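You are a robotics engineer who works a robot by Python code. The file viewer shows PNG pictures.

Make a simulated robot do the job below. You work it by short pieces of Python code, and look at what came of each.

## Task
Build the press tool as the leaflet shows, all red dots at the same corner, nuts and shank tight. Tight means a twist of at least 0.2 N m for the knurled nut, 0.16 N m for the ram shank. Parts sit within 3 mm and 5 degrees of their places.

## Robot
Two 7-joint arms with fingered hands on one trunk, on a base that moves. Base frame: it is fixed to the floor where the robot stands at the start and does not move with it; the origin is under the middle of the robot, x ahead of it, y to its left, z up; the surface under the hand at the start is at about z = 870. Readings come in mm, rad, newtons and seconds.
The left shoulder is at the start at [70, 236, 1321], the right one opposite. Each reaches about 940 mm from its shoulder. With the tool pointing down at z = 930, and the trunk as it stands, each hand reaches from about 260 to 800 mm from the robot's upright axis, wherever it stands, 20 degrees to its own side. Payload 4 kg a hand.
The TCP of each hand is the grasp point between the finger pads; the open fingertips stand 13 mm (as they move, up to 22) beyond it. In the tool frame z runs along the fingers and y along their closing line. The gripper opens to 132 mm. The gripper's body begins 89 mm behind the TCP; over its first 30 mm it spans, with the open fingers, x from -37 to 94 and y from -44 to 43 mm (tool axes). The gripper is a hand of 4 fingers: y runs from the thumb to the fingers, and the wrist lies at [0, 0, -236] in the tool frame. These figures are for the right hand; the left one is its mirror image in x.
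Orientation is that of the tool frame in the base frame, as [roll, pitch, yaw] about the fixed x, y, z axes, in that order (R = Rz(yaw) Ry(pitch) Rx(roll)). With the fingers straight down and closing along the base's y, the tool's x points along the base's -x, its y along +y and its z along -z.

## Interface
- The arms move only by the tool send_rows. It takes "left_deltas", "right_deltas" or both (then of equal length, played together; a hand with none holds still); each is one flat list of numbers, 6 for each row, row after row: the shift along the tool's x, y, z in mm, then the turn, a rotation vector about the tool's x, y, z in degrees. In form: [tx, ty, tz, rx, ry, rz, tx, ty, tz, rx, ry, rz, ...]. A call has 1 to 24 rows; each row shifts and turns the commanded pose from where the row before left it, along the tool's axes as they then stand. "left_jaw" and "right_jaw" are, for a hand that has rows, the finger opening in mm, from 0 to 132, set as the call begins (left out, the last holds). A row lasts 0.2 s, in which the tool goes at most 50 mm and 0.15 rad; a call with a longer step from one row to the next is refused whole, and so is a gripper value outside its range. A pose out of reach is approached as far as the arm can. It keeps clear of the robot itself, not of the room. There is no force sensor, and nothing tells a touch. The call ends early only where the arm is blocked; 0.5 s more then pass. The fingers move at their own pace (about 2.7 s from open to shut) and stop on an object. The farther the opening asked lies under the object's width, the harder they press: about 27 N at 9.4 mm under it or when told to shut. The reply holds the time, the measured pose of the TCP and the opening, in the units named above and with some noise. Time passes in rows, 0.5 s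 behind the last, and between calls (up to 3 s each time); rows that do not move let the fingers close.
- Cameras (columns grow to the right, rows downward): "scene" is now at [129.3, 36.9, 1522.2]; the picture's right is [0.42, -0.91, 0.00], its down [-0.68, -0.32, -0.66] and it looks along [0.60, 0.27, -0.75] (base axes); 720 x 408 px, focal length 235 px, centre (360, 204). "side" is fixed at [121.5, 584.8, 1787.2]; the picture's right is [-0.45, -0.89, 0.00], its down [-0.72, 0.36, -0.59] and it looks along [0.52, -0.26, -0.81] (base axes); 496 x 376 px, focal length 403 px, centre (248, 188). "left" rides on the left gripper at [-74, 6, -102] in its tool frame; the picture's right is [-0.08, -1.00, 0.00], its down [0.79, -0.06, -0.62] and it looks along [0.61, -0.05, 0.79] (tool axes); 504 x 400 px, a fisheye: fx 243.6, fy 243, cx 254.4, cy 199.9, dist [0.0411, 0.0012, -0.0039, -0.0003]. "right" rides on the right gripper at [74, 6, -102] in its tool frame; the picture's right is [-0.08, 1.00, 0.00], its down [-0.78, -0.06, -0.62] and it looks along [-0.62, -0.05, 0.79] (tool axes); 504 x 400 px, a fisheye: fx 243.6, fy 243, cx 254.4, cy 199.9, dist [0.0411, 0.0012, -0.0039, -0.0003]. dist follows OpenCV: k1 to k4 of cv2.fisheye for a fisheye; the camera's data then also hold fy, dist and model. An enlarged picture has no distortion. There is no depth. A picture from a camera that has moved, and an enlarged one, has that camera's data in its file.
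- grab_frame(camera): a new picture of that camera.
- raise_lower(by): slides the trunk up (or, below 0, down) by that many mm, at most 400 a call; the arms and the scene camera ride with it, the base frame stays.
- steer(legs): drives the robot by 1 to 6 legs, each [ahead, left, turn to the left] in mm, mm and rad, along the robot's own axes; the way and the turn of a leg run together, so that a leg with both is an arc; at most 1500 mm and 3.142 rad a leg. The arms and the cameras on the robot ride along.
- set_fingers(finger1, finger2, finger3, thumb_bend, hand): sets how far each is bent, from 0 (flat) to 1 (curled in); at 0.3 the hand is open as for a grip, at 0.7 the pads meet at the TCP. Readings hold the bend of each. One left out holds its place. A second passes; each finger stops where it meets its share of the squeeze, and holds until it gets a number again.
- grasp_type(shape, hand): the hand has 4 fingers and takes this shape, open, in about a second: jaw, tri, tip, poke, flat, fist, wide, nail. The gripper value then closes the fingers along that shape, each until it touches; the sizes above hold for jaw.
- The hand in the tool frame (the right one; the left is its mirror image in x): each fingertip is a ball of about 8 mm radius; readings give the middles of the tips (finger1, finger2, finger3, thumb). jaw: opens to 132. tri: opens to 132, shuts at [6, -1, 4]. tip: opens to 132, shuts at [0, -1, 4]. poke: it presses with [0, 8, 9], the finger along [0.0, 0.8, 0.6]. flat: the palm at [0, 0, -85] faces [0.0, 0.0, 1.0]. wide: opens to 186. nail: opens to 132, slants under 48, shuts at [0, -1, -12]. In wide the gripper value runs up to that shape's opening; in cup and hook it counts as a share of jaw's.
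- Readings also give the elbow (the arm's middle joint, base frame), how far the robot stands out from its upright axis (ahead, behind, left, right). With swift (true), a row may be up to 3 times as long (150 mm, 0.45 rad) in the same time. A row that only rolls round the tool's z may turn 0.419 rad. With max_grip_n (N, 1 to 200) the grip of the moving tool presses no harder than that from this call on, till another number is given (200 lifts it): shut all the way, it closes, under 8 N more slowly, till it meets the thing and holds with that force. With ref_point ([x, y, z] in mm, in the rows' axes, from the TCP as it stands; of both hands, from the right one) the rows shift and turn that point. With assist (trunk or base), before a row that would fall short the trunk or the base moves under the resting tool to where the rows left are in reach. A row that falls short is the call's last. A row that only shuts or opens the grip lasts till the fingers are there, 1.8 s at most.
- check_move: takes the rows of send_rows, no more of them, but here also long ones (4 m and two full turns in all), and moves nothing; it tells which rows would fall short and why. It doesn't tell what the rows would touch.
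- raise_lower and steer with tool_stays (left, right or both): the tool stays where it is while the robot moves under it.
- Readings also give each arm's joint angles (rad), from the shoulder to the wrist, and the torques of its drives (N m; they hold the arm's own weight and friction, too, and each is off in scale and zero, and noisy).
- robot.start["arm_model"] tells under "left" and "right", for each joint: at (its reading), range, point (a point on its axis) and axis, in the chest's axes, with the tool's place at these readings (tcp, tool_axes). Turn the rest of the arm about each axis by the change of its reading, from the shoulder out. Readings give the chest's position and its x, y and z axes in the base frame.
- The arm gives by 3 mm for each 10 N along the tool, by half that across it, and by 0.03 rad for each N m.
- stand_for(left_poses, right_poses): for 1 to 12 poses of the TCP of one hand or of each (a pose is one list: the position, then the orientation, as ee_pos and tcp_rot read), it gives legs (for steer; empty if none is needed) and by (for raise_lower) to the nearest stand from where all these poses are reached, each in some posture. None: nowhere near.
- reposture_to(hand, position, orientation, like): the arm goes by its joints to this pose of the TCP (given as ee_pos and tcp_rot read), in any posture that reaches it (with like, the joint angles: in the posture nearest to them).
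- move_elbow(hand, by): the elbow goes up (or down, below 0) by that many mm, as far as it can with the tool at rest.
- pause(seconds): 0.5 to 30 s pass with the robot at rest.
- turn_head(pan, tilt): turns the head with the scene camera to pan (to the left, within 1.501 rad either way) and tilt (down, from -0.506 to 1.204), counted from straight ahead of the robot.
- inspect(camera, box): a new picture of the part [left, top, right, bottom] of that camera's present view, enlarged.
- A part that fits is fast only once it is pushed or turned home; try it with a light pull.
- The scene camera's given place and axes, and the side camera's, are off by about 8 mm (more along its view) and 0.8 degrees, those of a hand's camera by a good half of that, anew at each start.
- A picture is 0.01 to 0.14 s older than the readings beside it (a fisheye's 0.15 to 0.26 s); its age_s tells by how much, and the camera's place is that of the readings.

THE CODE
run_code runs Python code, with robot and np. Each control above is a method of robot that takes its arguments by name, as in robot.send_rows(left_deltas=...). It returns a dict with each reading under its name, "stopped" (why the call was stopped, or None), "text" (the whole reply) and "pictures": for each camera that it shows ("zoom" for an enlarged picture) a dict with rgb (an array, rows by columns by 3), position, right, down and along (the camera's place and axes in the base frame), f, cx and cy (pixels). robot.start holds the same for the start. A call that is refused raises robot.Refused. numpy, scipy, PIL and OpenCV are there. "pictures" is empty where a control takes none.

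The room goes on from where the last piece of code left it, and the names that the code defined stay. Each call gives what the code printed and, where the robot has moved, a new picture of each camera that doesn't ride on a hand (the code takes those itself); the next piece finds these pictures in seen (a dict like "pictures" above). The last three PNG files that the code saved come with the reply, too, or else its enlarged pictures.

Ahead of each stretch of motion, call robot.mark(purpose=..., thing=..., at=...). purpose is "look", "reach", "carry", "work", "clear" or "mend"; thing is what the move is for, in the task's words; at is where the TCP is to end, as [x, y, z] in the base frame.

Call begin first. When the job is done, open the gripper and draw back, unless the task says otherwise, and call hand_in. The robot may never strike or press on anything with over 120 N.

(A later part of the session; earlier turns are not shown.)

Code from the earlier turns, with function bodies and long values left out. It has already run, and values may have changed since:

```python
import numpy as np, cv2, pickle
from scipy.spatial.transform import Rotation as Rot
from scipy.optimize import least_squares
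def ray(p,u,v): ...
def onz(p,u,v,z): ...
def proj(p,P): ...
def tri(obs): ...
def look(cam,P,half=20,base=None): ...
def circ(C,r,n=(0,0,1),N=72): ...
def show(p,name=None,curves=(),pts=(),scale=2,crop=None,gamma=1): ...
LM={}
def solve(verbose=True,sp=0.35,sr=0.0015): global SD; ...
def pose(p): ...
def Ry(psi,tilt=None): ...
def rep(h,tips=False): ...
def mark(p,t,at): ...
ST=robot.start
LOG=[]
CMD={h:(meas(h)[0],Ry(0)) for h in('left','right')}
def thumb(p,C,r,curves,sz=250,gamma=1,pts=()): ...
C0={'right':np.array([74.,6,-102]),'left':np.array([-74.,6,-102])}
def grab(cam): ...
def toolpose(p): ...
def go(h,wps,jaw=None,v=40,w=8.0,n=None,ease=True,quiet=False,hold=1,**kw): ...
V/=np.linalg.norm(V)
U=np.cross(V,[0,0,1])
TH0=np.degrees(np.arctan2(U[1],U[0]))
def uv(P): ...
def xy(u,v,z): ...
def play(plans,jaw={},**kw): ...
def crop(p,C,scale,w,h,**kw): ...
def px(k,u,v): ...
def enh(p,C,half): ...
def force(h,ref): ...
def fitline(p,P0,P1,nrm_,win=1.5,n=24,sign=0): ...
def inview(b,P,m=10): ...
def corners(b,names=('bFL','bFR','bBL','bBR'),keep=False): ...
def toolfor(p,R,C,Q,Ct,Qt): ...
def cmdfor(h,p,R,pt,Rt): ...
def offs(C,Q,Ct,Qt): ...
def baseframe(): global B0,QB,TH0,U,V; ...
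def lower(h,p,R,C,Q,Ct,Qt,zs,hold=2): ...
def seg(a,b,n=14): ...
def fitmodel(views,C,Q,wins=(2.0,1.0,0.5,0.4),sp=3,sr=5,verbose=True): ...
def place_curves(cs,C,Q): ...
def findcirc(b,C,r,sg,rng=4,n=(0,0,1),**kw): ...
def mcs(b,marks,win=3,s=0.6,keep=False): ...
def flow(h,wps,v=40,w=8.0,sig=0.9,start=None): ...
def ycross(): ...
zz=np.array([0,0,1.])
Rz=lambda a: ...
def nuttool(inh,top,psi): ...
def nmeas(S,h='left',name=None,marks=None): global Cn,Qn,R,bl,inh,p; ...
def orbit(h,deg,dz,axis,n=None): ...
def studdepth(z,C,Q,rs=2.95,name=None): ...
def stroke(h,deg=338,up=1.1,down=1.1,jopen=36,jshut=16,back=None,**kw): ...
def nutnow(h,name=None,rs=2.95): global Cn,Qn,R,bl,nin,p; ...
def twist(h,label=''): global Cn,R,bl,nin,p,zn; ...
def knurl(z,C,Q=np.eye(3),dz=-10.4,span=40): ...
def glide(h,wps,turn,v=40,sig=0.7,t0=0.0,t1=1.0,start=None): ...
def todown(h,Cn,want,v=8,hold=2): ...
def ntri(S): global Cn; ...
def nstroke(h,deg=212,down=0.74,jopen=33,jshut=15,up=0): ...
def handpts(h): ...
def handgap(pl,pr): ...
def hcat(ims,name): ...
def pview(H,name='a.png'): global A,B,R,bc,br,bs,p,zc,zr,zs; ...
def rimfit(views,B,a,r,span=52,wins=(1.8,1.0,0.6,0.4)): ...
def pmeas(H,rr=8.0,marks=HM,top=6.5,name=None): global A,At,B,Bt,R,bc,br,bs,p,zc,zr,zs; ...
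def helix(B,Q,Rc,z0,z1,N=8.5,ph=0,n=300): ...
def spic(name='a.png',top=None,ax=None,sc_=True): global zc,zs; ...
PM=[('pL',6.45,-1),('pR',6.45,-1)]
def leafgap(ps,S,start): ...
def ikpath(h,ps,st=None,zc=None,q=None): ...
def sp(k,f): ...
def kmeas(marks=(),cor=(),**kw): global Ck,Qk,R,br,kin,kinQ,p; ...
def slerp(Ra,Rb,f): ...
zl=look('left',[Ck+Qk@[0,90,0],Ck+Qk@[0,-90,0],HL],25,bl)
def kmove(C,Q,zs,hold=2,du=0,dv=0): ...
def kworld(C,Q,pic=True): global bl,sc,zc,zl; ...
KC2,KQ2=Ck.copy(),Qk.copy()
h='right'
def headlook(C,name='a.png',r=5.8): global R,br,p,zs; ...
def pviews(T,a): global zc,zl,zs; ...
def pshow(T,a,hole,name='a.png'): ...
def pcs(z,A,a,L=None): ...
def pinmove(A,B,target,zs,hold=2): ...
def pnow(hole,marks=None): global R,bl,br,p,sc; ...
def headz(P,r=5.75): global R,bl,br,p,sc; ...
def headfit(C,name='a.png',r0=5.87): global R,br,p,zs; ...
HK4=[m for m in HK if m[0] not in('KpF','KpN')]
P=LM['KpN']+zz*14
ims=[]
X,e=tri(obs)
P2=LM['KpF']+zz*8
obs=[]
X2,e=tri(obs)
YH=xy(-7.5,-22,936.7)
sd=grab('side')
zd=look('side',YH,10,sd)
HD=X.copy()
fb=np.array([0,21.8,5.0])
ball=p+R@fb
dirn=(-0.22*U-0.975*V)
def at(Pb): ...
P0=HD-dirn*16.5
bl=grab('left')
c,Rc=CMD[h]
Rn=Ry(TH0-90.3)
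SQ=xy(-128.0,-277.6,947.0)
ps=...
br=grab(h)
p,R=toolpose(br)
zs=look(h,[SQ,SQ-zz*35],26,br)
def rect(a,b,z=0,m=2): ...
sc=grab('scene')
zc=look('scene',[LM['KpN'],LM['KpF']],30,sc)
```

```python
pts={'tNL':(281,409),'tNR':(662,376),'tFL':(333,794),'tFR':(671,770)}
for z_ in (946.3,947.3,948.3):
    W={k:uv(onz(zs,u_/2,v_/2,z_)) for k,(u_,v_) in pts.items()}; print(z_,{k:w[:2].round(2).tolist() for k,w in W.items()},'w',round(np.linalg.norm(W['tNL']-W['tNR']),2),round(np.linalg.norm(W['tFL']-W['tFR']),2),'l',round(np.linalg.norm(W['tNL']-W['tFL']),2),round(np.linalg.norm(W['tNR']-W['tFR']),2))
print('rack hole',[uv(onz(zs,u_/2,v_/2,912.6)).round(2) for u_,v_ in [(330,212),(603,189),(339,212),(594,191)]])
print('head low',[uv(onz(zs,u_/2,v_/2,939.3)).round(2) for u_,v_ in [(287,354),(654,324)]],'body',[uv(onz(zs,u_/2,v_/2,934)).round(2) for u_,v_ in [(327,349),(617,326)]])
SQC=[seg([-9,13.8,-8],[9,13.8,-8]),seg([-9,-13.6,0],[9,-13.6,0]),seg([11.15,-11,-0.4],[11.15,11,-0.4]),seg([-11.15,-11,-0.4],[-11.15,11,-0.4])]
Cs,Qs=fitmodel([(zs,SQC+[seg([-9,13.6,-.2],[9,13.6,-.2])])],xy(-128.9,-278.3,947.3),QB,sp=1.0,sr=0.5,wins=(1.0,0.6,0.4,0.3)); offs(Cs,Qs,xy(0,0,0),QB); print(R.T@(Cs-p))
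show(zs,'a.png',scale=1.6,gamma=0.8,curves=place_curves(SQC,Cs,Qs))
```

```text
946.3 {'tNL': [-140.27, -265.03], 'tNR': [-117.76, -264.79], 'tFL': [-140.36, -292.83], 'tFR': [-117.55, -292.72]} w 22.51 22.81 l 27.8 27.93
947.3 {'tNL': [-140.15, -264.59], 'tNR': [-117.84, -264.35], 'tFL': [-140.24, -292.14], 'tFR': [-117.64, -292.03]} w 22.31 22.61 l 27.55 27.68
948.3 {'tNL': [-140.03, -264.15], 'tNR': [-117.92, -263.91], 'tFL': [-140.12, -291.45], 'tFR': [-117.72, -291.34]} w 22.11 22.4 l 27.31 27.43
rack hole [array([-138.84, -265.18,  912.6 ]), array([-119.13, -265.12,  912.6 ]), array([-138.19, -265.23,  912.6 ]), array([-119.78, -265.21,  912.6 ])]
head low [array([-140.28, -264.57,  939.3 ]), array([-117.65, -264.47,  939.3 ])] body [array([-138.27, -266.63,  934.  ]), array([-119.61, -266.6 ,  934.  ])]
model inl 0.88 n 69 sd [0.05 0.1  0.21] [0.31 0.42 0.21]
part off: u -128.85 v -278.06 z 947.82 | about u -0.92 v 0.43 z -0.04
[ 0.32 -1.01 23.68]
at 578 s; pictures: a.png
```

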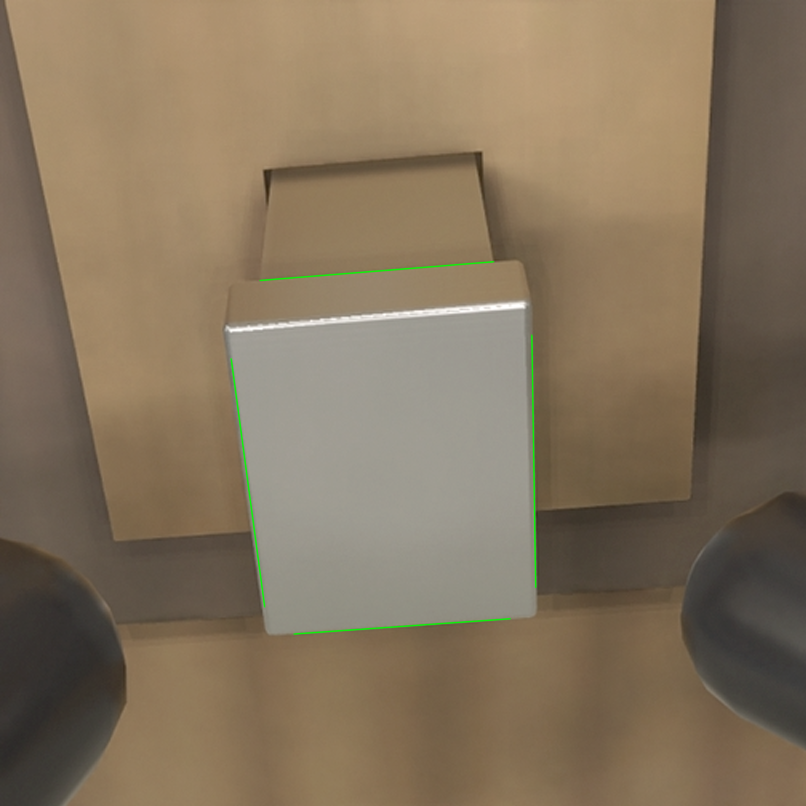

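```python
SQ=xy(-128.9,-278.1,947.6)
c,Rc=CMD[h]; Rt=Ry(TH0-90); pc,Rn=cmdfor(h,p,R,SQ-Rt@np.array([0.1,-1.0,0.8]),Rt)
go(h,[(np.r_[pc[:2],c[2]-9],Rn,12),(pc,Rn,12)],hold=2)
SQC2=SQC+[seg([-9,13.6,-.2],[9,13.6,-.2])]
def sqlook(C,Q,cs,name='a.png',sr=0.5,fresh=True):
    global br,p,R,zs
    if fresh: br=grab(h); p,R=toolpose(br)
    zs=look(h,[C,C-Q[:,2]*45],22,br); C,Q=fitmodel([(zs,cs)],C,Q,sp=1.5,sr=sr,wins=(1.6,1.0,0.6,0.4,0.3)); offs(C,Q,xy(0,0,0),QB); print('in tool',R.T@(C-p))
    show(zs,name,scale=1.6,gamma=0.8,curves=place_curves(cs,C,Q)); return C,Q
Cs,Qs=sqlook(SQ,QB,SQC2,sr=0.2); print(ST['right_fingertips'])
```

```text
right t 579.0 pos [ 613.9 -219.7  950.4] yaw -72.11 tilt [ 0.14 -0.23] | meas-cmd [ 1.39 -1.    0.5 ] [ 0.33 -0.42  0.01] | w 36.3 q [ 1.71  0.48 -2.2   1.38 -1.03  0.22  1.96]
model inl 0.88 n 69 sd [0.05 0.12 0.22] [0.33 0.19 0.16]
part off: u -128.06 v -277.97 z 948.05 | about u -1.39 v 0.48 z 0.05
in tool [ 0.77 -1.71  2.34]
[[23.7, 102.0, -12.5], [0.2, 26.9, 4.9], [-22.9, 100.2, -10.5], [0.3, -28.8, 4.6]]
at 579 s; pictures: scene, side, a.png
```

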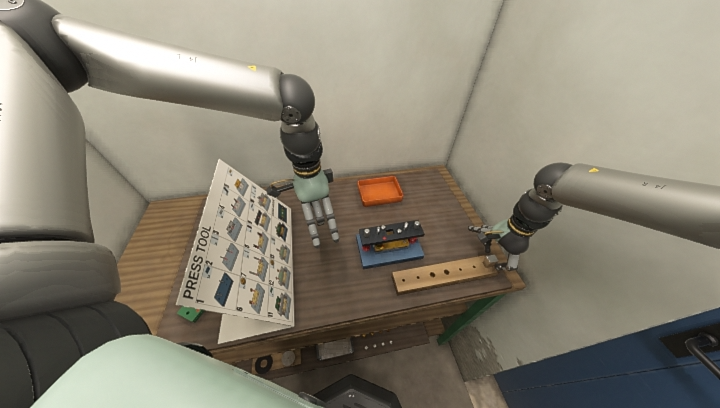

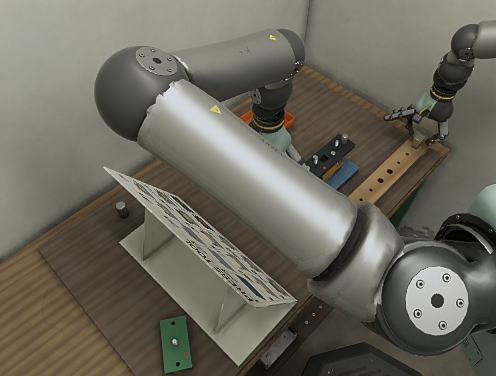

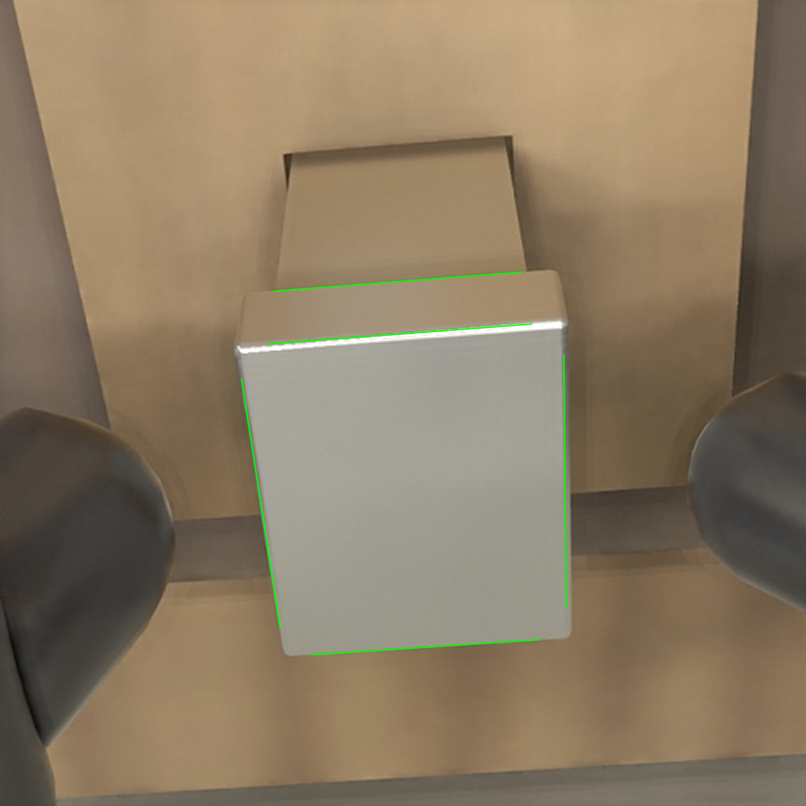

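```python
c,Rc=CMD[h]; c2=c+Rc@np.array([0.5,-0.7,1.8])
play({h:[(c2,Rc)]*5},{h:0},max_grip_n=18); rep(h,True); ref=LOG[-1]
Cs,Qs=sqlook(Cs,Qs,[SQC[0],SQC[1],SQC2[-1],seg([11.15,6,-0.4],[11.15,12,-0.4],6),seg([-11.15,6,-0.4],[-11.15,12,-0.4],6)],sr=0.3,name='b.png'); sin=R.T@(Cs-p); sinQ=R.T@Qs
assert 16<ST['right_gripper_width']<24 and sin[2]<1.6
mark('carry','square punch',xy(0,4.7,1045))
play({h:[(c2+zz*k,Rc) for k in (3,10,19,28,36,40,40)]}); rep(h,True); print(force(h,ref))
br=grab(h); p,R=toolpose(br); Cs=p+R@sin; Qs=R@sinQ
def sqbody(L=58.3,a=9.15,b=11.8): return rect(a,b,-L,0)+[seg([x,y,-8],[x,y,-L]) for x in(-a,a) for y in(-b,b)]+rect(11.15,13.8,0,0)
zs=look(h,[Cs,Cs-zz*60],22,br); sc=grab('scene'); zc=look('scene',[Cs,Cs-zz*60],22,sc)
hcat([show(zs,None,scale=1.6,gamma=0.8),crop(zc,Cs-zz*30,3,700,800,gamma=0.8)],'a.png')
```

```text
right t 581.1 pos [ 612.8 -217.9  946.5] yaw -72.11 tilt [ 0.14 -0.23] | meas-cmd [ 1.11  0.54 -1.6 ] [ 0.33 -0.42  0.01] | w 18.3 q [ 1.71  0.48 -2.2   1.38 -1.03  0.22  1.96]
  tips [[22.9, 86.4, 0.3], [-0.4, 15.0, 5.0], [-23.8, 79.7, 3.2], [-0.1, -18.8, 2.7]] bend [0.18, 0.66, 0.24, 0.64]
model inl 0.98 n 54 sd [0.08 0.18 0.26] [0.65 0.33 0.28]
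part off: u -128.41 v -278.63 z 945.86 | about u -2.50 v 0.75 z 0.01
in tool [-1.94 -1.57  0.63]
right t 582.7 pos [ 612.5 -218.9  989. ] yaw -72.11 tilt [0.21 0.28] | meas-cmd [ 0.81 -0.46  0.9 ] [0.4  0.1  0.01] | w 18.4 q [ 1.77  0.51 -2.17  1.42 -1.1   0.25  1.96]
  tips [[22.9, 81.3, 3.2], [-0.4, 15.0, 5.0], [-23.6, 77.4, 4.0], [-0.1, -18.8, 2.7]] bend [0.23, 0.66, 0.27, 0.64]
[ 1.27  0.17 -1.41]
at 583 s; pictures: scene, side, b.png, a.png
```

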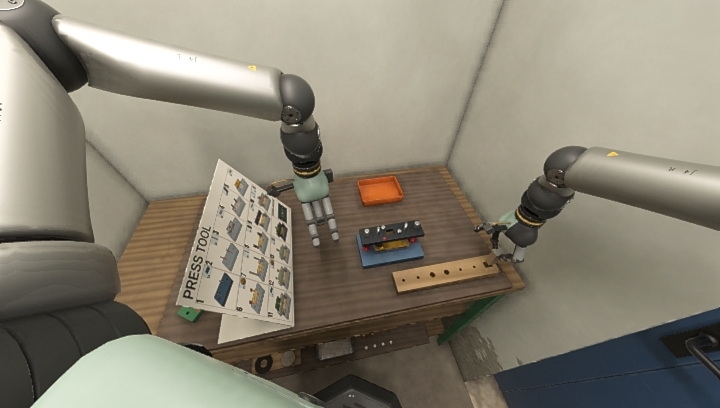

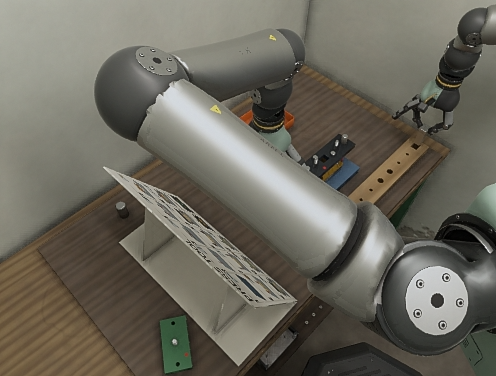

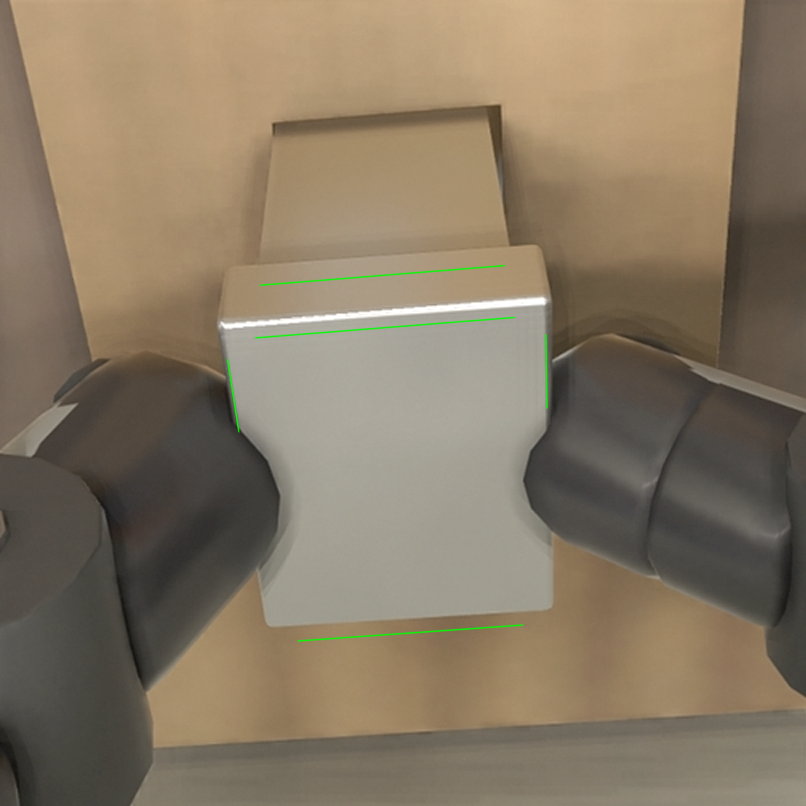

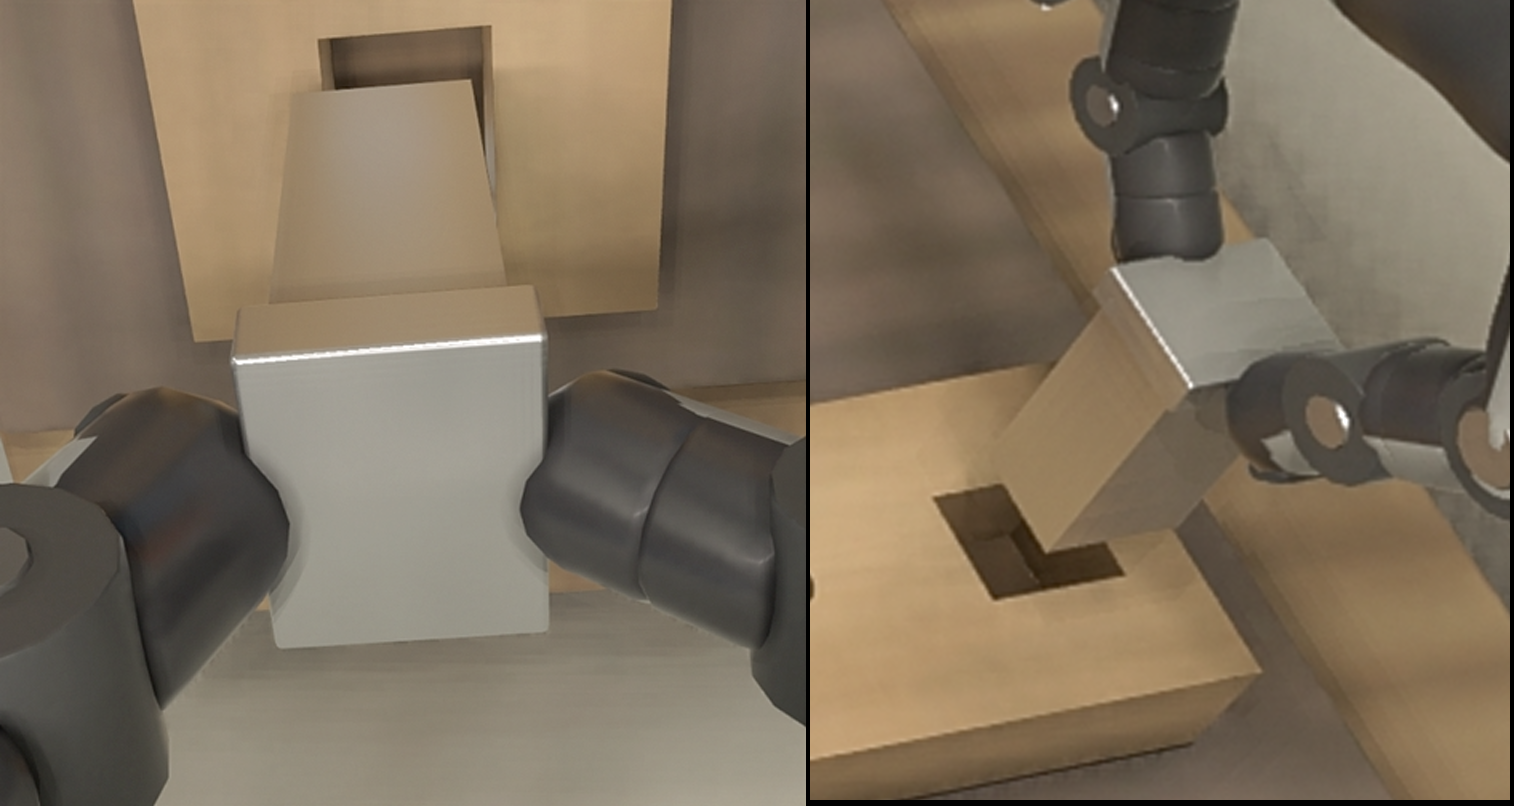

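```python
def pnp(obs,C,Q,dims=None):
    def f(x):
        Q1=Rot.from_rotvec(x[3:6]/50).as_matrix()@Q; out=[]
        for pic,u_,v_,t in obs:
            w=C+x[:3]+Q1@np.array(t,float)-pose(pic)[0]; d=ray(pic,u_,v_); out+=list((w-d*(w@d))/(0.1 if pic['cam'] in C0 else 0.4))
        return np.r_[out,x/10]
    s=least_squares(f,np.zeros(6),loss='soft_l1',f_scale=2); x=s.x
    print('pnp res',np.linalg.norm(s.fun[:-6].reshape(-1,3),axis=1).round(1)); return C+x[:3],Rot.from_rotvec(x[3:6]/50).as_matrix()@Q
SA,SB,SLn=9.2,11.8,58.3
ob=[(zs,u_/1.6,v_/1.6,t) for u_,v_,t in [(234,360,(-11.1,13.7,-.2)),(545,335,(11.1,13.7,-.2)),(274,648,(-11.1,-13.7,-.2)),(550,631,(11.1,-13.7,-.2)),(239,308,(-11.1,13.7,-8)),(537,285,(11.1,13.7,-8)),(292,94,(-SA,SB,-SLn)),(471,80,(SA,SB,-SLn))]]
Cs,Qs=pnp(ob,p+R@np.array([0,-1.5,0.5]),QB); offs(Cs,Qs,xy(0,0,0),QB); print('in tool',R.T@(Cs-p),'bottom',R.T@(Cs-Qs[:,2]*SLn-p))
sin=R.T@(Cs-p); sinQ=R.T@Qs
cs=sqbody(SLn,SA,SB)
hcat([show(zs,None,scale=1.6,gamma=0.8,curves=place_curves(cs,Cs,Qs)),crop(zc,Cs-zz*30,3,700,800,gamma=0.8,curves=place_curves(cs,Cs,Qs))],'a.png')
```

```text
pnp res [1.5 1.5 4.  1.7 0.8 0.8 1.1 1.3]
part off: u -128.82 v -276.94 z 990.14 | about u -0.08 v 0.72 z -0.10
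in tool [ 0.61 -1.38 -1.13] bottom [ 0.28 -1.95 57.17]
at 583 s; pictures: a.png
```

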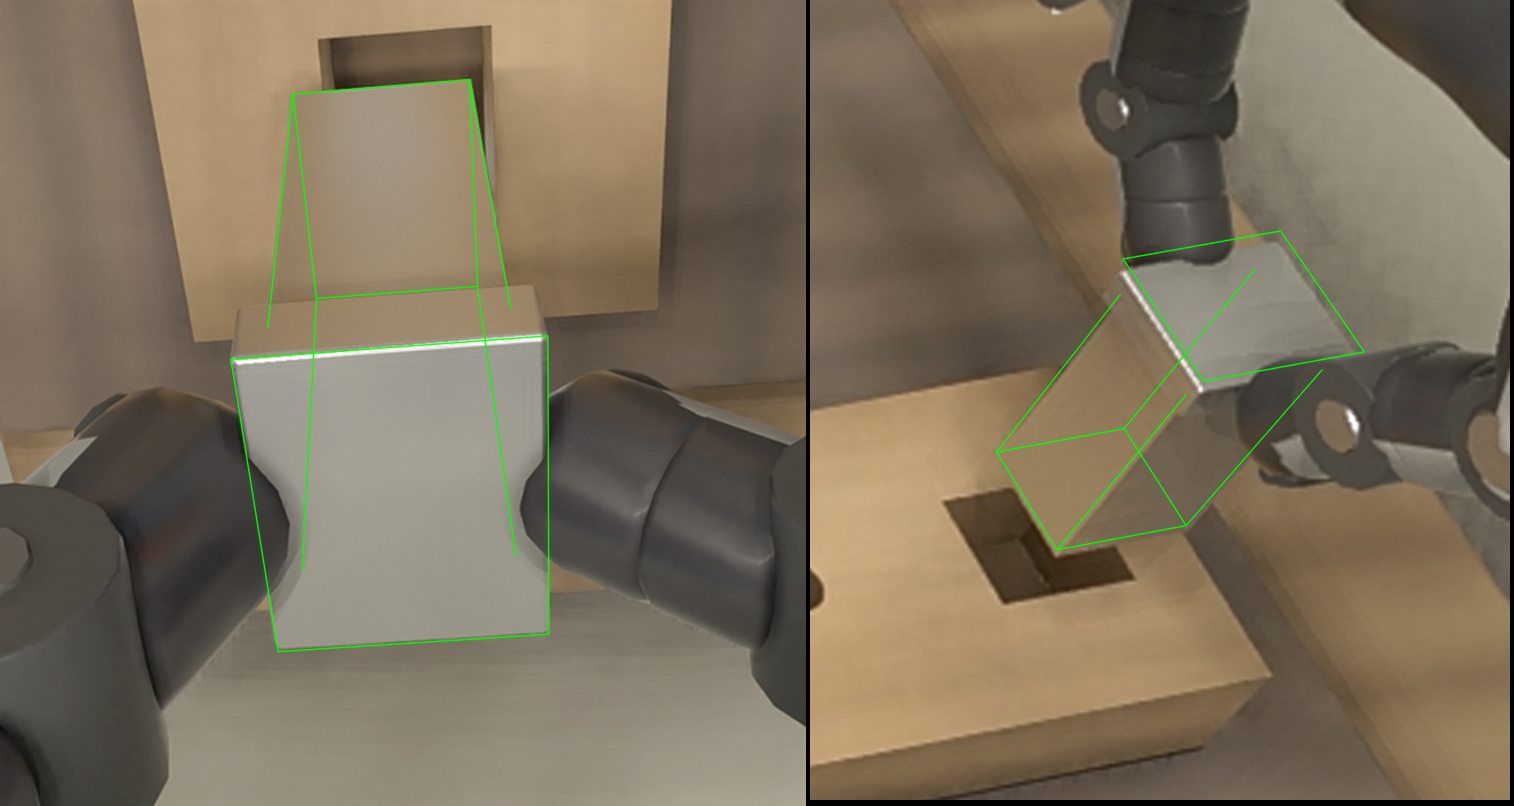

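```python
HQ=KC2+KQ2@np.array([0.04,4.84,0]); QH=QB@Rz(0.15); print(uv(HQ))
pt,Rt=toolfor(p,R,Cs,Qs,HQ+zz*(SLn+9),QH); pc,Rn=cmdfor(h,p,R,pt,Rt); c,Rc=CMD[h]
ps=flow(h,[(xy(-120,-230,1045),slerp(Rc,Rn,.4),28),(xy(-62,-40,1078),Rn,34),(np.r_[pc[:2],1070],Rn,22),(pc,Rn,12)],sig=0.85)
print([uv(a).round().tolist() for a,Q in ps])
play({h:ps+[ps[-1]]*2}); rep(h,True)
HK5=[('Kdot',3.48,0),('KsF',2.97,-1),('KsN',2.97,-1)]
def holec(): return place_curves(rect(9.45,12.09,0,0),HQ,KQ2)
def sqviews(marks=None):
    global br,bl,sc,p,R,zs,zl,zc
    mk=marks or HK5+PM
    br=grab(h); mcs(br,mk); bl=grab('left'); mcs(bl,mk); corners(bl,('bFL','bBL')); sc=grab('scene'); mcs(sc,mk); solve(False); p,R=toolpose(br)
    C=p+R@sin; zs=look(h,[C,HQ],22,br); zl=look('left',[C,HQ],22,bl); zc=look('scene',[C,HQ],22,sc); return C,R@sinQ
def sqshow(C,Q,cs=None,name='a.png',hole=True):
    cs=cs or sqbody(SLn,SA,SB); M=(C+HQ)/2
    hcat([crop(z,M,s,620,820,gamma=0.7,curves=place_curves(cs,C,Q)+(holec() if hole else [])) for z,s in((zs,1.6),(zl,1.6),(zc,3))],name)
Cs,Qs=sqviews(); offs(Cs-Qs[:,2]*SLn,Qs,HQ,QH); sqshow(Cs,Qs); sqshow(Cs,Qs,[seg([0,0,0],[0,0,.1])],'b.png',False)
```

```text
[  0.01   4.62 980.36]
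[[-128.0, -275.0, 990.0], [-126.0, -268.0, 999.0], [-124.0, -253.0, 1017.0], [-120.0, -234.0, 1036.0], [-114.0, -209.0, 1047.0], [-105.0, -180.0, 1054.0], [-95.0, -149.0, 1059.0], [-86.0, -119.0, 1064.0], [-77.0, -88.0, 1070.0], [-67.0, -59.0, 1074.0], [-54.0, -37.0, 1076.0], [-38.0, -23.0, 1075.0], [-21.0, -11.0, 1073.0], [-7.0, -1.0, 1069.0], [-0.0, 4.0, 1061.0], [1.0, 5.0, 1052.0], [1.0, 5.0, 1047.0], [1.0, 5.0, 1046.0]]
right t 586.8 pos [ 646.6   90.  1046.6] yaw -71.59 tilt [ 0.06 -0.74] | meas-cmd [-0.1   0.78  0.96] [-0.04 -0.26  0.28] | w 18.4 q [ 1.8  -0.15 -2.    1.15 -1.22  0.38  2.35]
  tips [[22.9, 81.3, 3.2], [-0.4, 15.0, 5.0], [-23.6, 77.4, 4.0], [-0.1, -18.8, 2.7]] bend [0.23, 0.66, 0.27, 0.64]
Traceback (most recent call last):
  File "code281", line 16, in <module>
    Cs,Qs=sqviews(); offs(Cs-Qs[:,2]*SLn,Qs,HQ,QH); sqshow(Cs,Qs); sqshow(Cs,Qs,[seg([0,0,0],[0,0,.1])],'b.png',False)
          ~~~~~~~^^
  File "code281", line 11, in sqviews
    br=grab(h); mcs(br,mk); bl=grab('left'); mcs(bl,mk); corners(bl,('bFL','bBL')); sc=grab('scene'); mcs(sc,mk); solve(False); p,R=toolpose(br)
                ~~~^^^^^^^
TypeError: 'list' object is not callable
at 587 s; pictures: scene, side, 2453_zoom.png
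```

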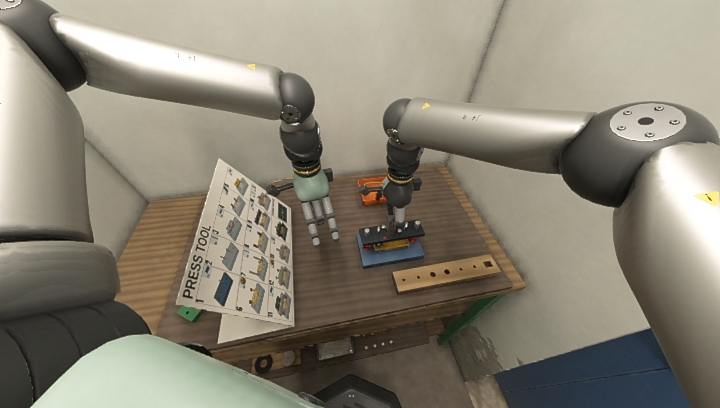

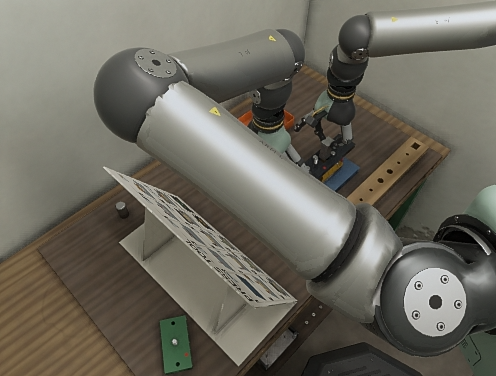

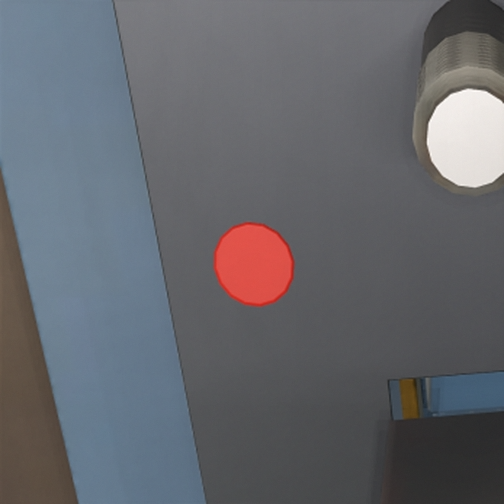

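```python
import re,glob
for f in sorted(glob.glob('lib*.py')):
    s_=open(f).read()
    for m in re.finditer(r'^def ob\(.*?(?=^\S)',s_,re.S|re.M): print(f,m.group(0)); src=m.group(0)
exec(src)
Cs,Qs=sqviews(); offs(Cs-Qs[:,2]*SLn,Qs,HQ,QH); sqshow(Cs,Qs); sqshow(Cs,Qs,[seg([0,0,0],[0,0,.1])],'b.png',False)
```

```text
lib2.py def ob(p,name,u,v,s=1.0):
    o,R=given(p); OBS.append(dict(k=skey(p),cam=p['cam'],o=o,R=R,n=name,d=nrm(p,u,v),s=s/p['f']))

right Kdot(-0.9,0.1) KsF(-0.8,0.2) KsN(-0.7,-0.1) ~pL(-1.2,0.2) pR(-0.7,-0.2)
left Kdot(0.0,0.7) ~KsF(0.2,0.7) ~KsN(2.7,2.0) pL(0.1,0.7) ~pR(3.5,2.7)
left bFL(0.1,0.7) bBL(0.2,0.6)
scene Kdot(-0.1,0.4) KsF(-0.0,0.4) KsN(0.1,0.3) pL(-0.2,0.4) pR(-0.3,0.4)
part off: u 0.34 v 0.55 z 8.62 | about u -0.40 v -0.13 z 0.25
at 587 s; pictures: a.png, b.png
```

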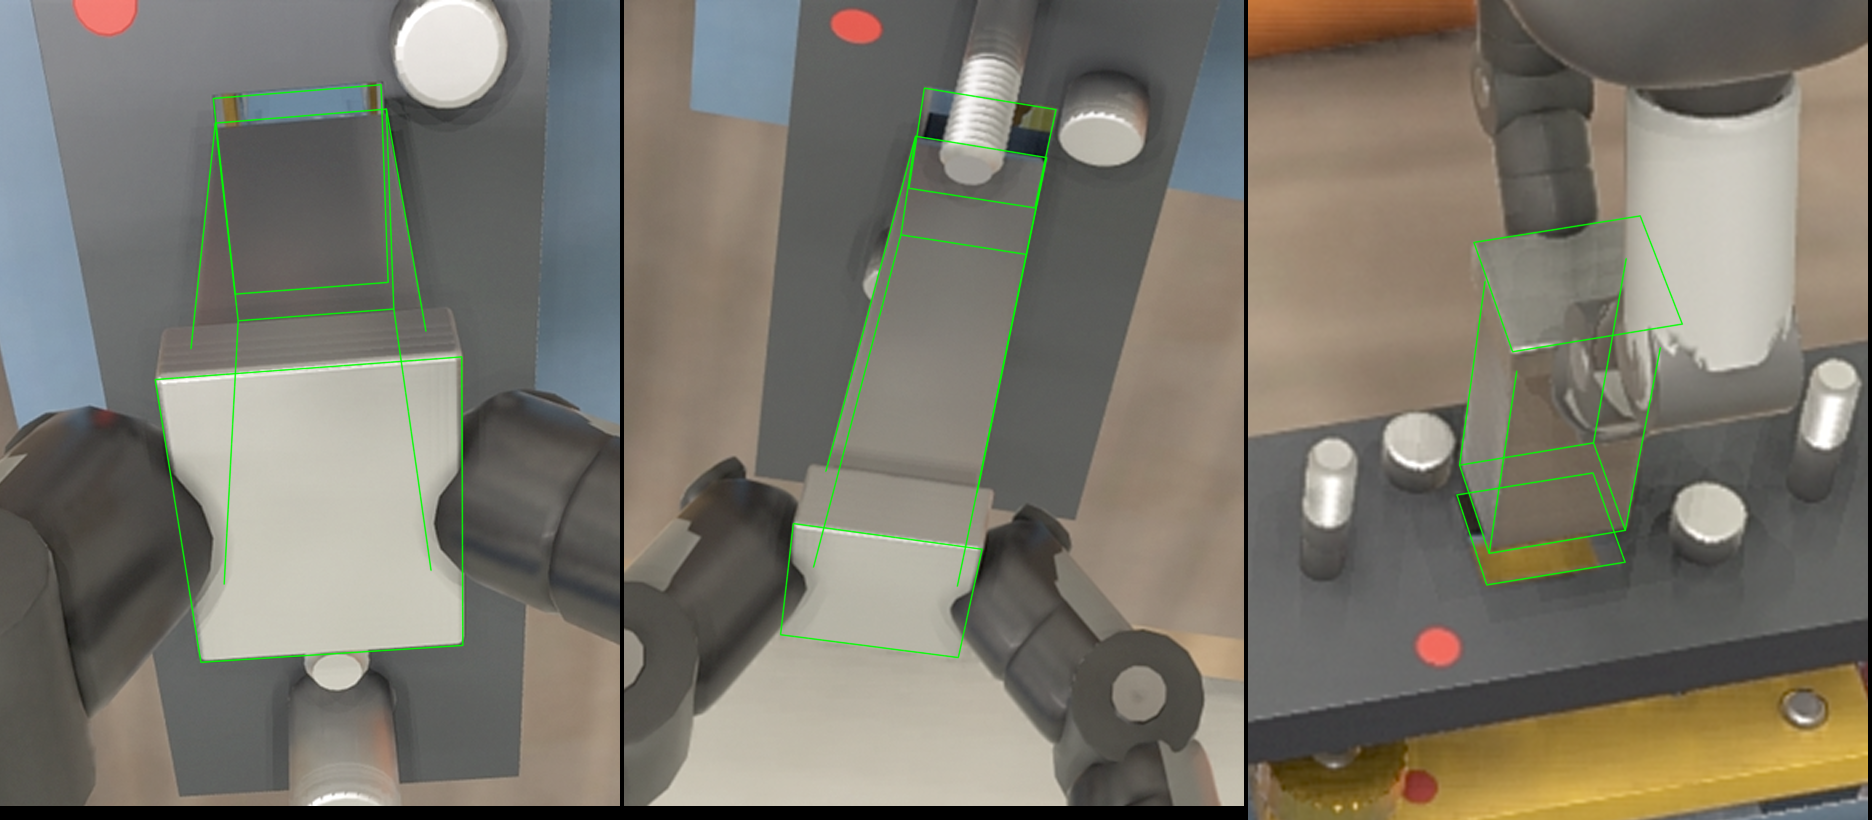

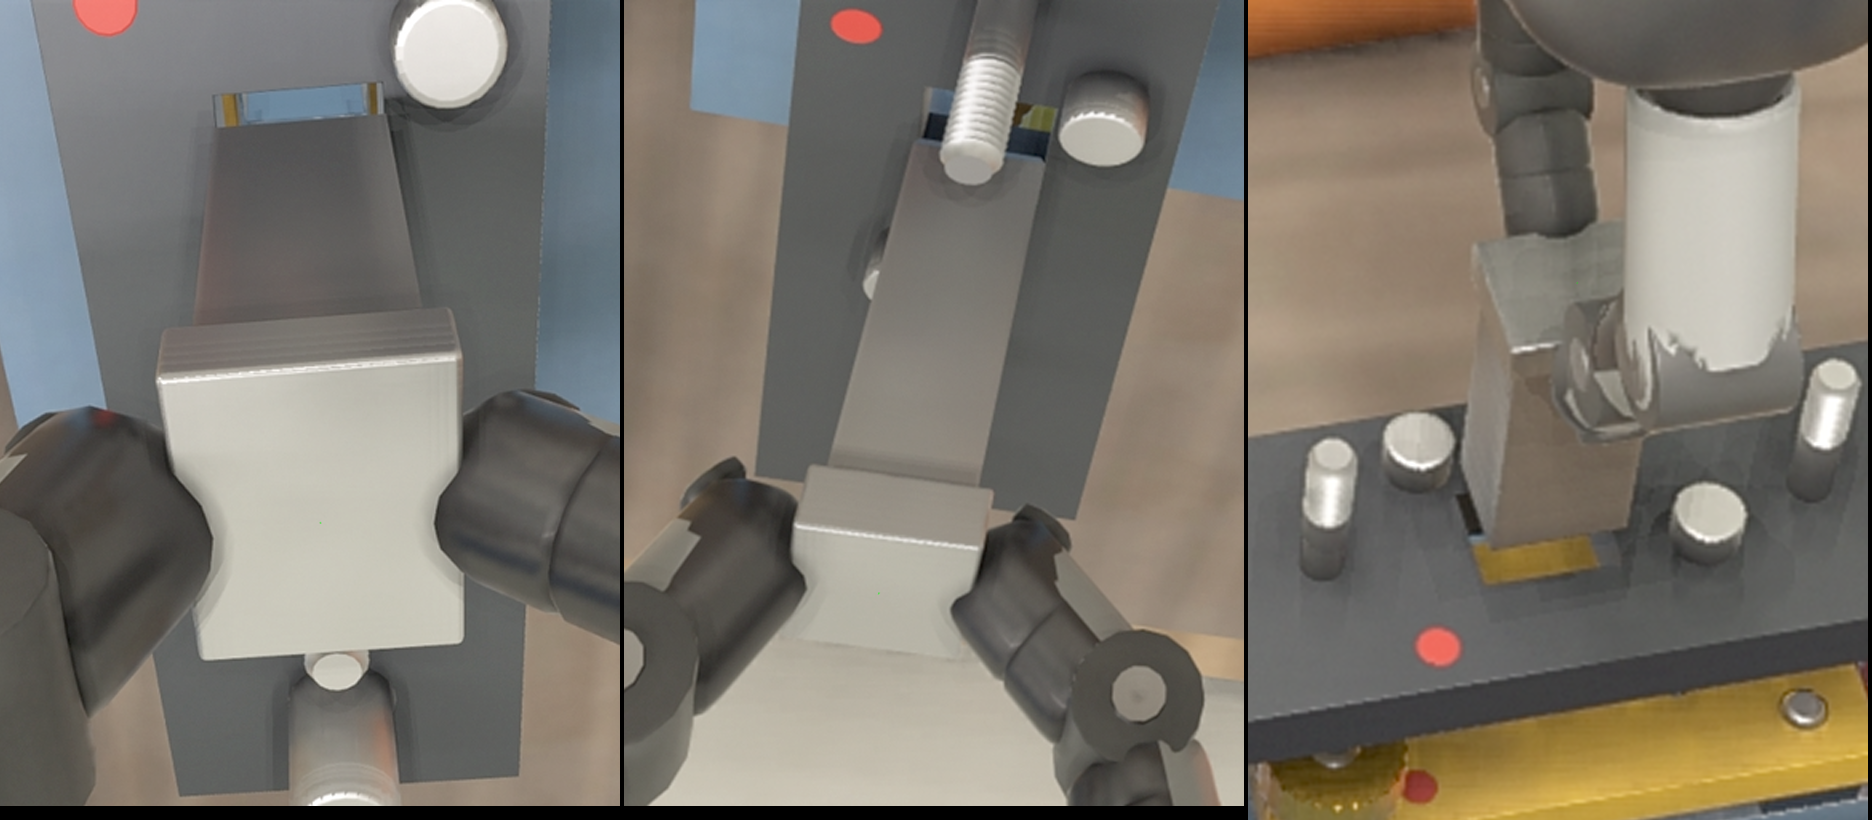

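```python
SA,SB=9.15,11.8
def bodycs(zlo=1):
    r_=[seg([-8,SB,0],[8,SB,0]),seg([-SA,SB,zlo],[-SA,SB,42]),seg([SA,SB,zlo],[SA,SB,42])]
    l_=[seg([-8.7,SB,0],[-6.2,SB,0],5),seg([4.8,SB,0],[8.5,SB,0],6),seg([-SA,SB,zlo],[-SA,SB,46]),seg([SA,SB,zlo],[SA,SB,46])]
    c_=[seg([-SA,-10,0],[-SA,10,0]),seg([SA,-2,0],[-8,SB,0])[:0+2]*0+np.array([[-8,SB,0],[-7,SB,0]]),seg([8,SB,0],[-8,SB,0]),seg([-SA,-SB,zlo],[-SA,-SB,24]),seg([SA,SB,zlo],[SA,SB,45])]
    return r_,l_,[c_[0]]+c_[2:]
def sqfit(Bc,Q):
    r_,l_,c_=bodycs(); B1,Q1=fitmodel([(zs,r_),(zl,l_),(zc,c_)],Bc,Q,sp=1.0,sr=0.7,wins=(0.9,0.6,0.4,0.3))
    hr=[seg([-8.5,12.09,0],[8.5,12.09,0])]; 
    P0,P1,i=fitline(zs,HQ+KQ2@[-8.5,12.09,0],HQ+KQ2@[8.5,12.09,0],V,0.7); print('hole near edge (right cam)',((P0-HQ)@QH).round(2),((P1-HQ)@QH).round(2),i)
    offs(B1,Q1,HQ,QH)
    M=B1+zz*12; hcat([crop(z,M,s,620,700,gamma=0.7,curves=place_curves(c,B1,Q1)+holec()) for z,s,c in((zs,2.4,r_),(zl,2.4,l_),(zc,4,c_))],'a.png'); return B1,Q1
Bs,Qs=sqfit(Cs-Qs[:,2]*57.7,Qs)
print([((onz(*px(-3,u_,v_),HQ[2])-HQ)@QH).round(2) for u_,v_ in []])
print('len',(Cs-Bs)@Qs)
```

```text
model inl 0.99 n 136 sd [0.06 0.05 0.06] [0.2  0.09 0.25]
hole near edge (right cam) [-8.51 12.37  0.01] [ 8.49 12.29 -0.05] 0.9166666666666666
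part off: u 0.39 v 0.08 z 8.81 | about u -1.90 v -0.17 z 0.49
[]
len [-0.01 -1.04 58.1 ]
at 587 s; pictures: a.png
```

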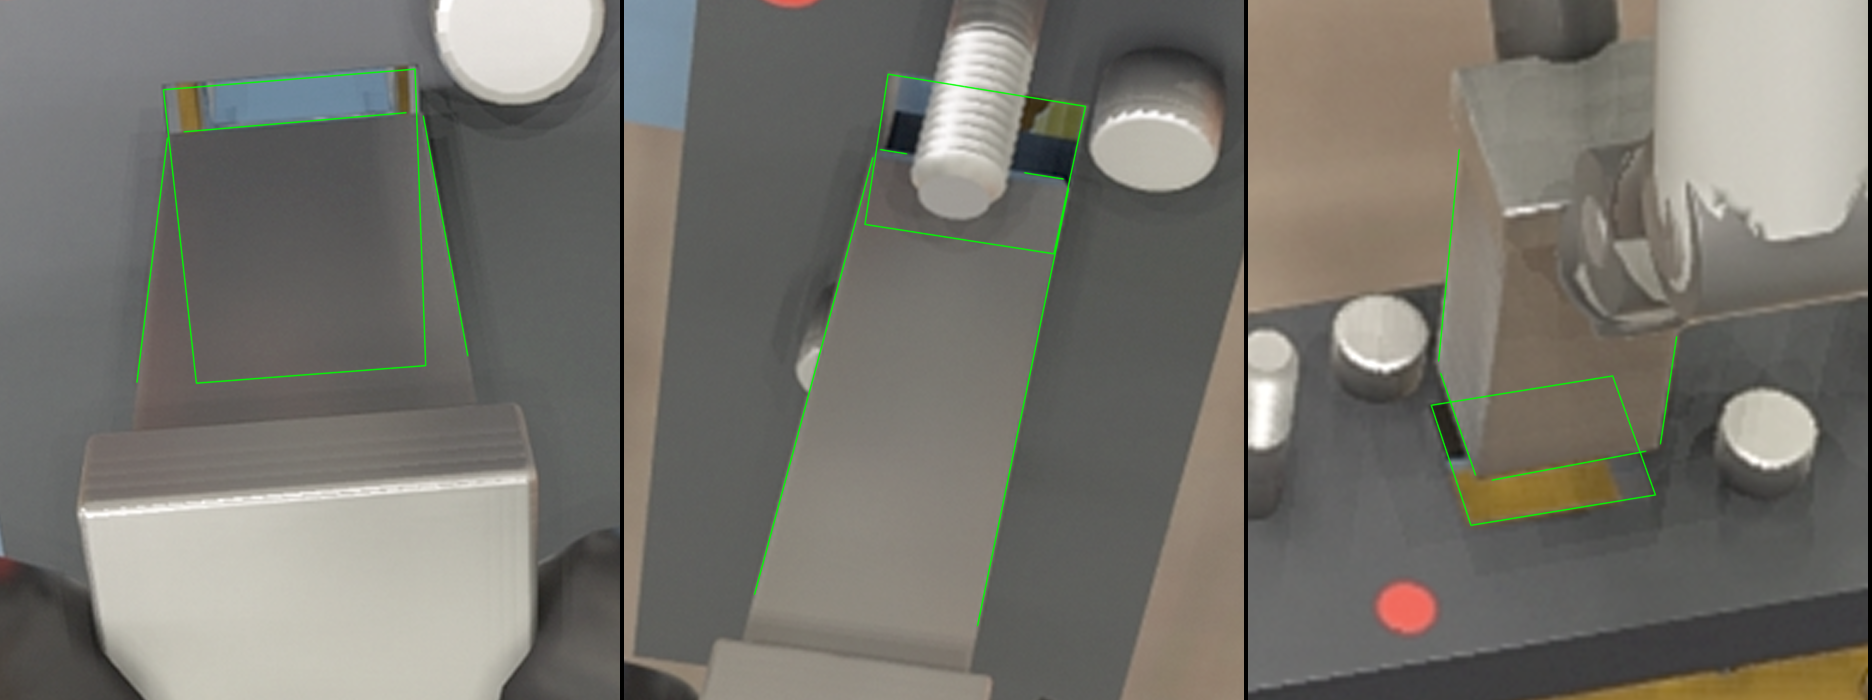

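```python
Qs=Rot.from_rotvec(np.radians(1.1)*U).as_matrix()@Qs; SLn=58.0
bin_=R.T@(Bs-p); sinQ=R.T@Qs; sin=R.T@(Bs+Qs[:,2]*SLn-p); QH=QB@Rz(0.2); HQt=HQ+0.12*V
refS=LOG[-1]
lower(h,p,R,Bs,Qs,HQt,QH,[HQ[2]+5.5,HQ[2]+2.8,HQ[2]+1.8],hold=2)
Cs,Qs=sqviews(); Bs,Q1=sqfit(p+R@bin_,Qs); offs(p+R@bin_,Qs,HQ,QH)
```

```text
right t 587.9 pos [ 646.5   89.6 1038.6] yaw -72.17 tilt [1.01 0.05] | meas-cmd [-0.23  1.17 -0.02] [0.21 0.11 0.15] | w 18.4 q [ 1.78 -0.14 -2.    1.13 -1.21  0.39  2.35]
force [ 0.58  1.44 -2.48]
right Kdot(-0.3,1.2) KsF(-0.3,1.2) KsN(-0.6,1.5) ~pL(-0.6,0.9) pR(-0.7,1.7)
left Kdot(0.2,0.7) ~KsF(0.4,0.5) ~KsN(0.9,-3.3) pL(0.3,0.6) ~pR(0.2,0.6)
left bFL(0.2,0.6) bBL(0.4,0.6)
scene Kdot(-0.1,0.1) KsF(0.0,0.2) KsN(0.1,0.2) pL(-0.1,0.0) pR(-0.1,0.1)
model inl 0.90 n 136 sd [0.07 0.05 0.07] [0.22 0.11 0.27]
hole near edge (right cam) [-8.5  12.31  0.01] [ 8.5  12.15 -0.05] 0.7916666666666666
part off: u -1.00 v 0.32 z 1.84 | about u -1.26 v 0.33 z -0.13
part off: u -0.92 v 0.28 z 1.80 | about u 0.31 v 0.23 z -0.06
at 588 s; pictures: scene, side, a.png
```

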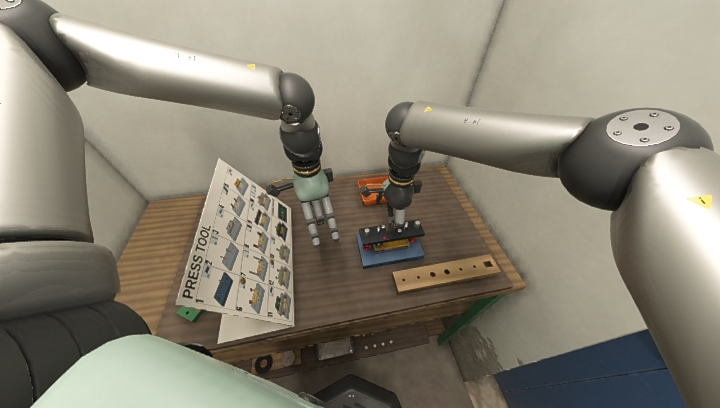

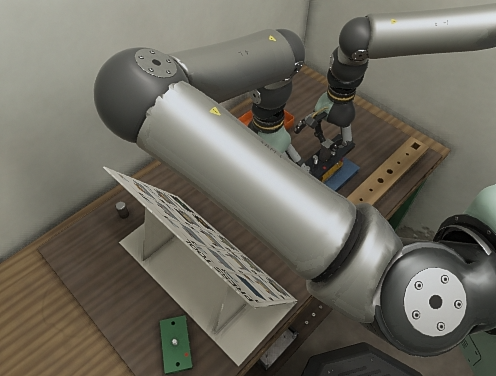

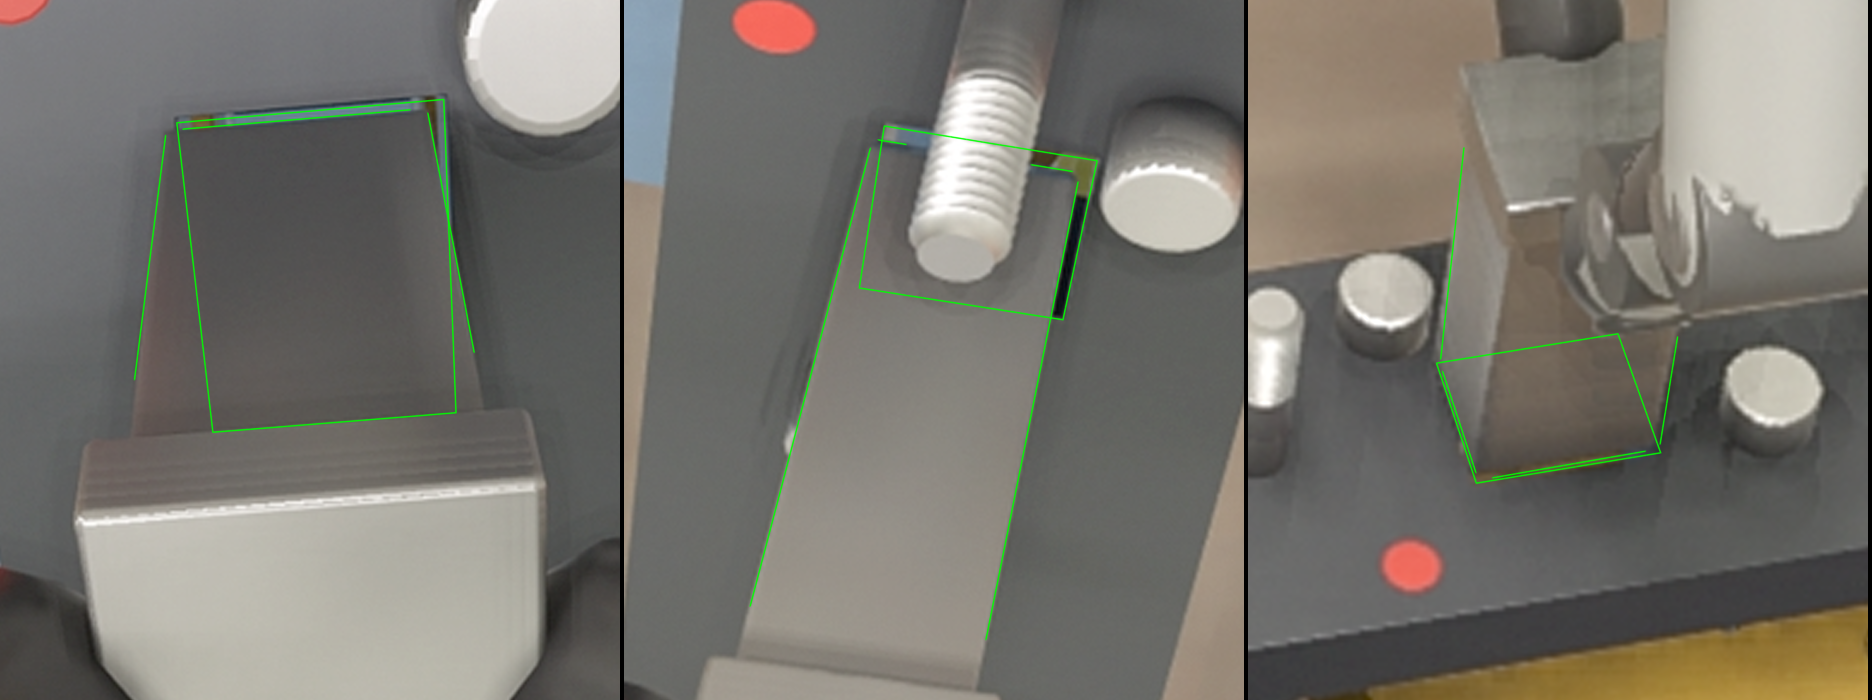

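```python
c,Rc=CMD[h]; c2=c+0.9*U-0.15*V-zz*0.6
play({h:[(c2,Rc)]*3}); rep(h)
Cs,Qs=sqviews(); Bs,Q1=sqfit(p+R@bin_,Qs); offs(p+R@bin_,Qs,HQ,QH)
```

```text
right t 589.2 pos [ 649.6   88.6 1037.5] yaw -72.12 tilt [0.95 0.03] | meas-cmd [ 1.97  0.03 -0.52] [0.15 0.1  0.2 ] | w 18.4 q [ 1.78 -0.14 -2.01  1.13 -1.21  0.39  2.34]
right Kdot(1.9,0.1) KsF(1.8,0.0) KsN(1.6,0.4) ~pL(1.6,-0.3) pR(1.5,0.5)
left Kdot(0.2,0.7) ~KsF(0.3,0.6) ~KsN(-2.9,1.0) pL(0.2,0.7) ~pR(0.2,0.6)
left bFL(0.2,0.8) bBL(0.3,0.7)
scene Kdot(-0.1,0.0) KsF(0.1,-0.1) KsN(0.2,-0.1) pL(-0.1,-0.1) pR(-0.2,-0.1)
model inl 0.90 n 135 sd [0.07 0.05 0.07] [0.23 0.12 0.3 ]
hole near edge (right cam) [-8.51 11.54  0.01] [ 8.49 11.43 -0.05] 1.0
part off: u -0.06 v -0.16 z 0.47 | about u 0.28 v 0.50 z -0.71
part off: u 0.19 v -0.02 z 0.70 | about u 0.24 v 0.16 z -0.07
at 589 s; pictures: scene, side, a.png
```

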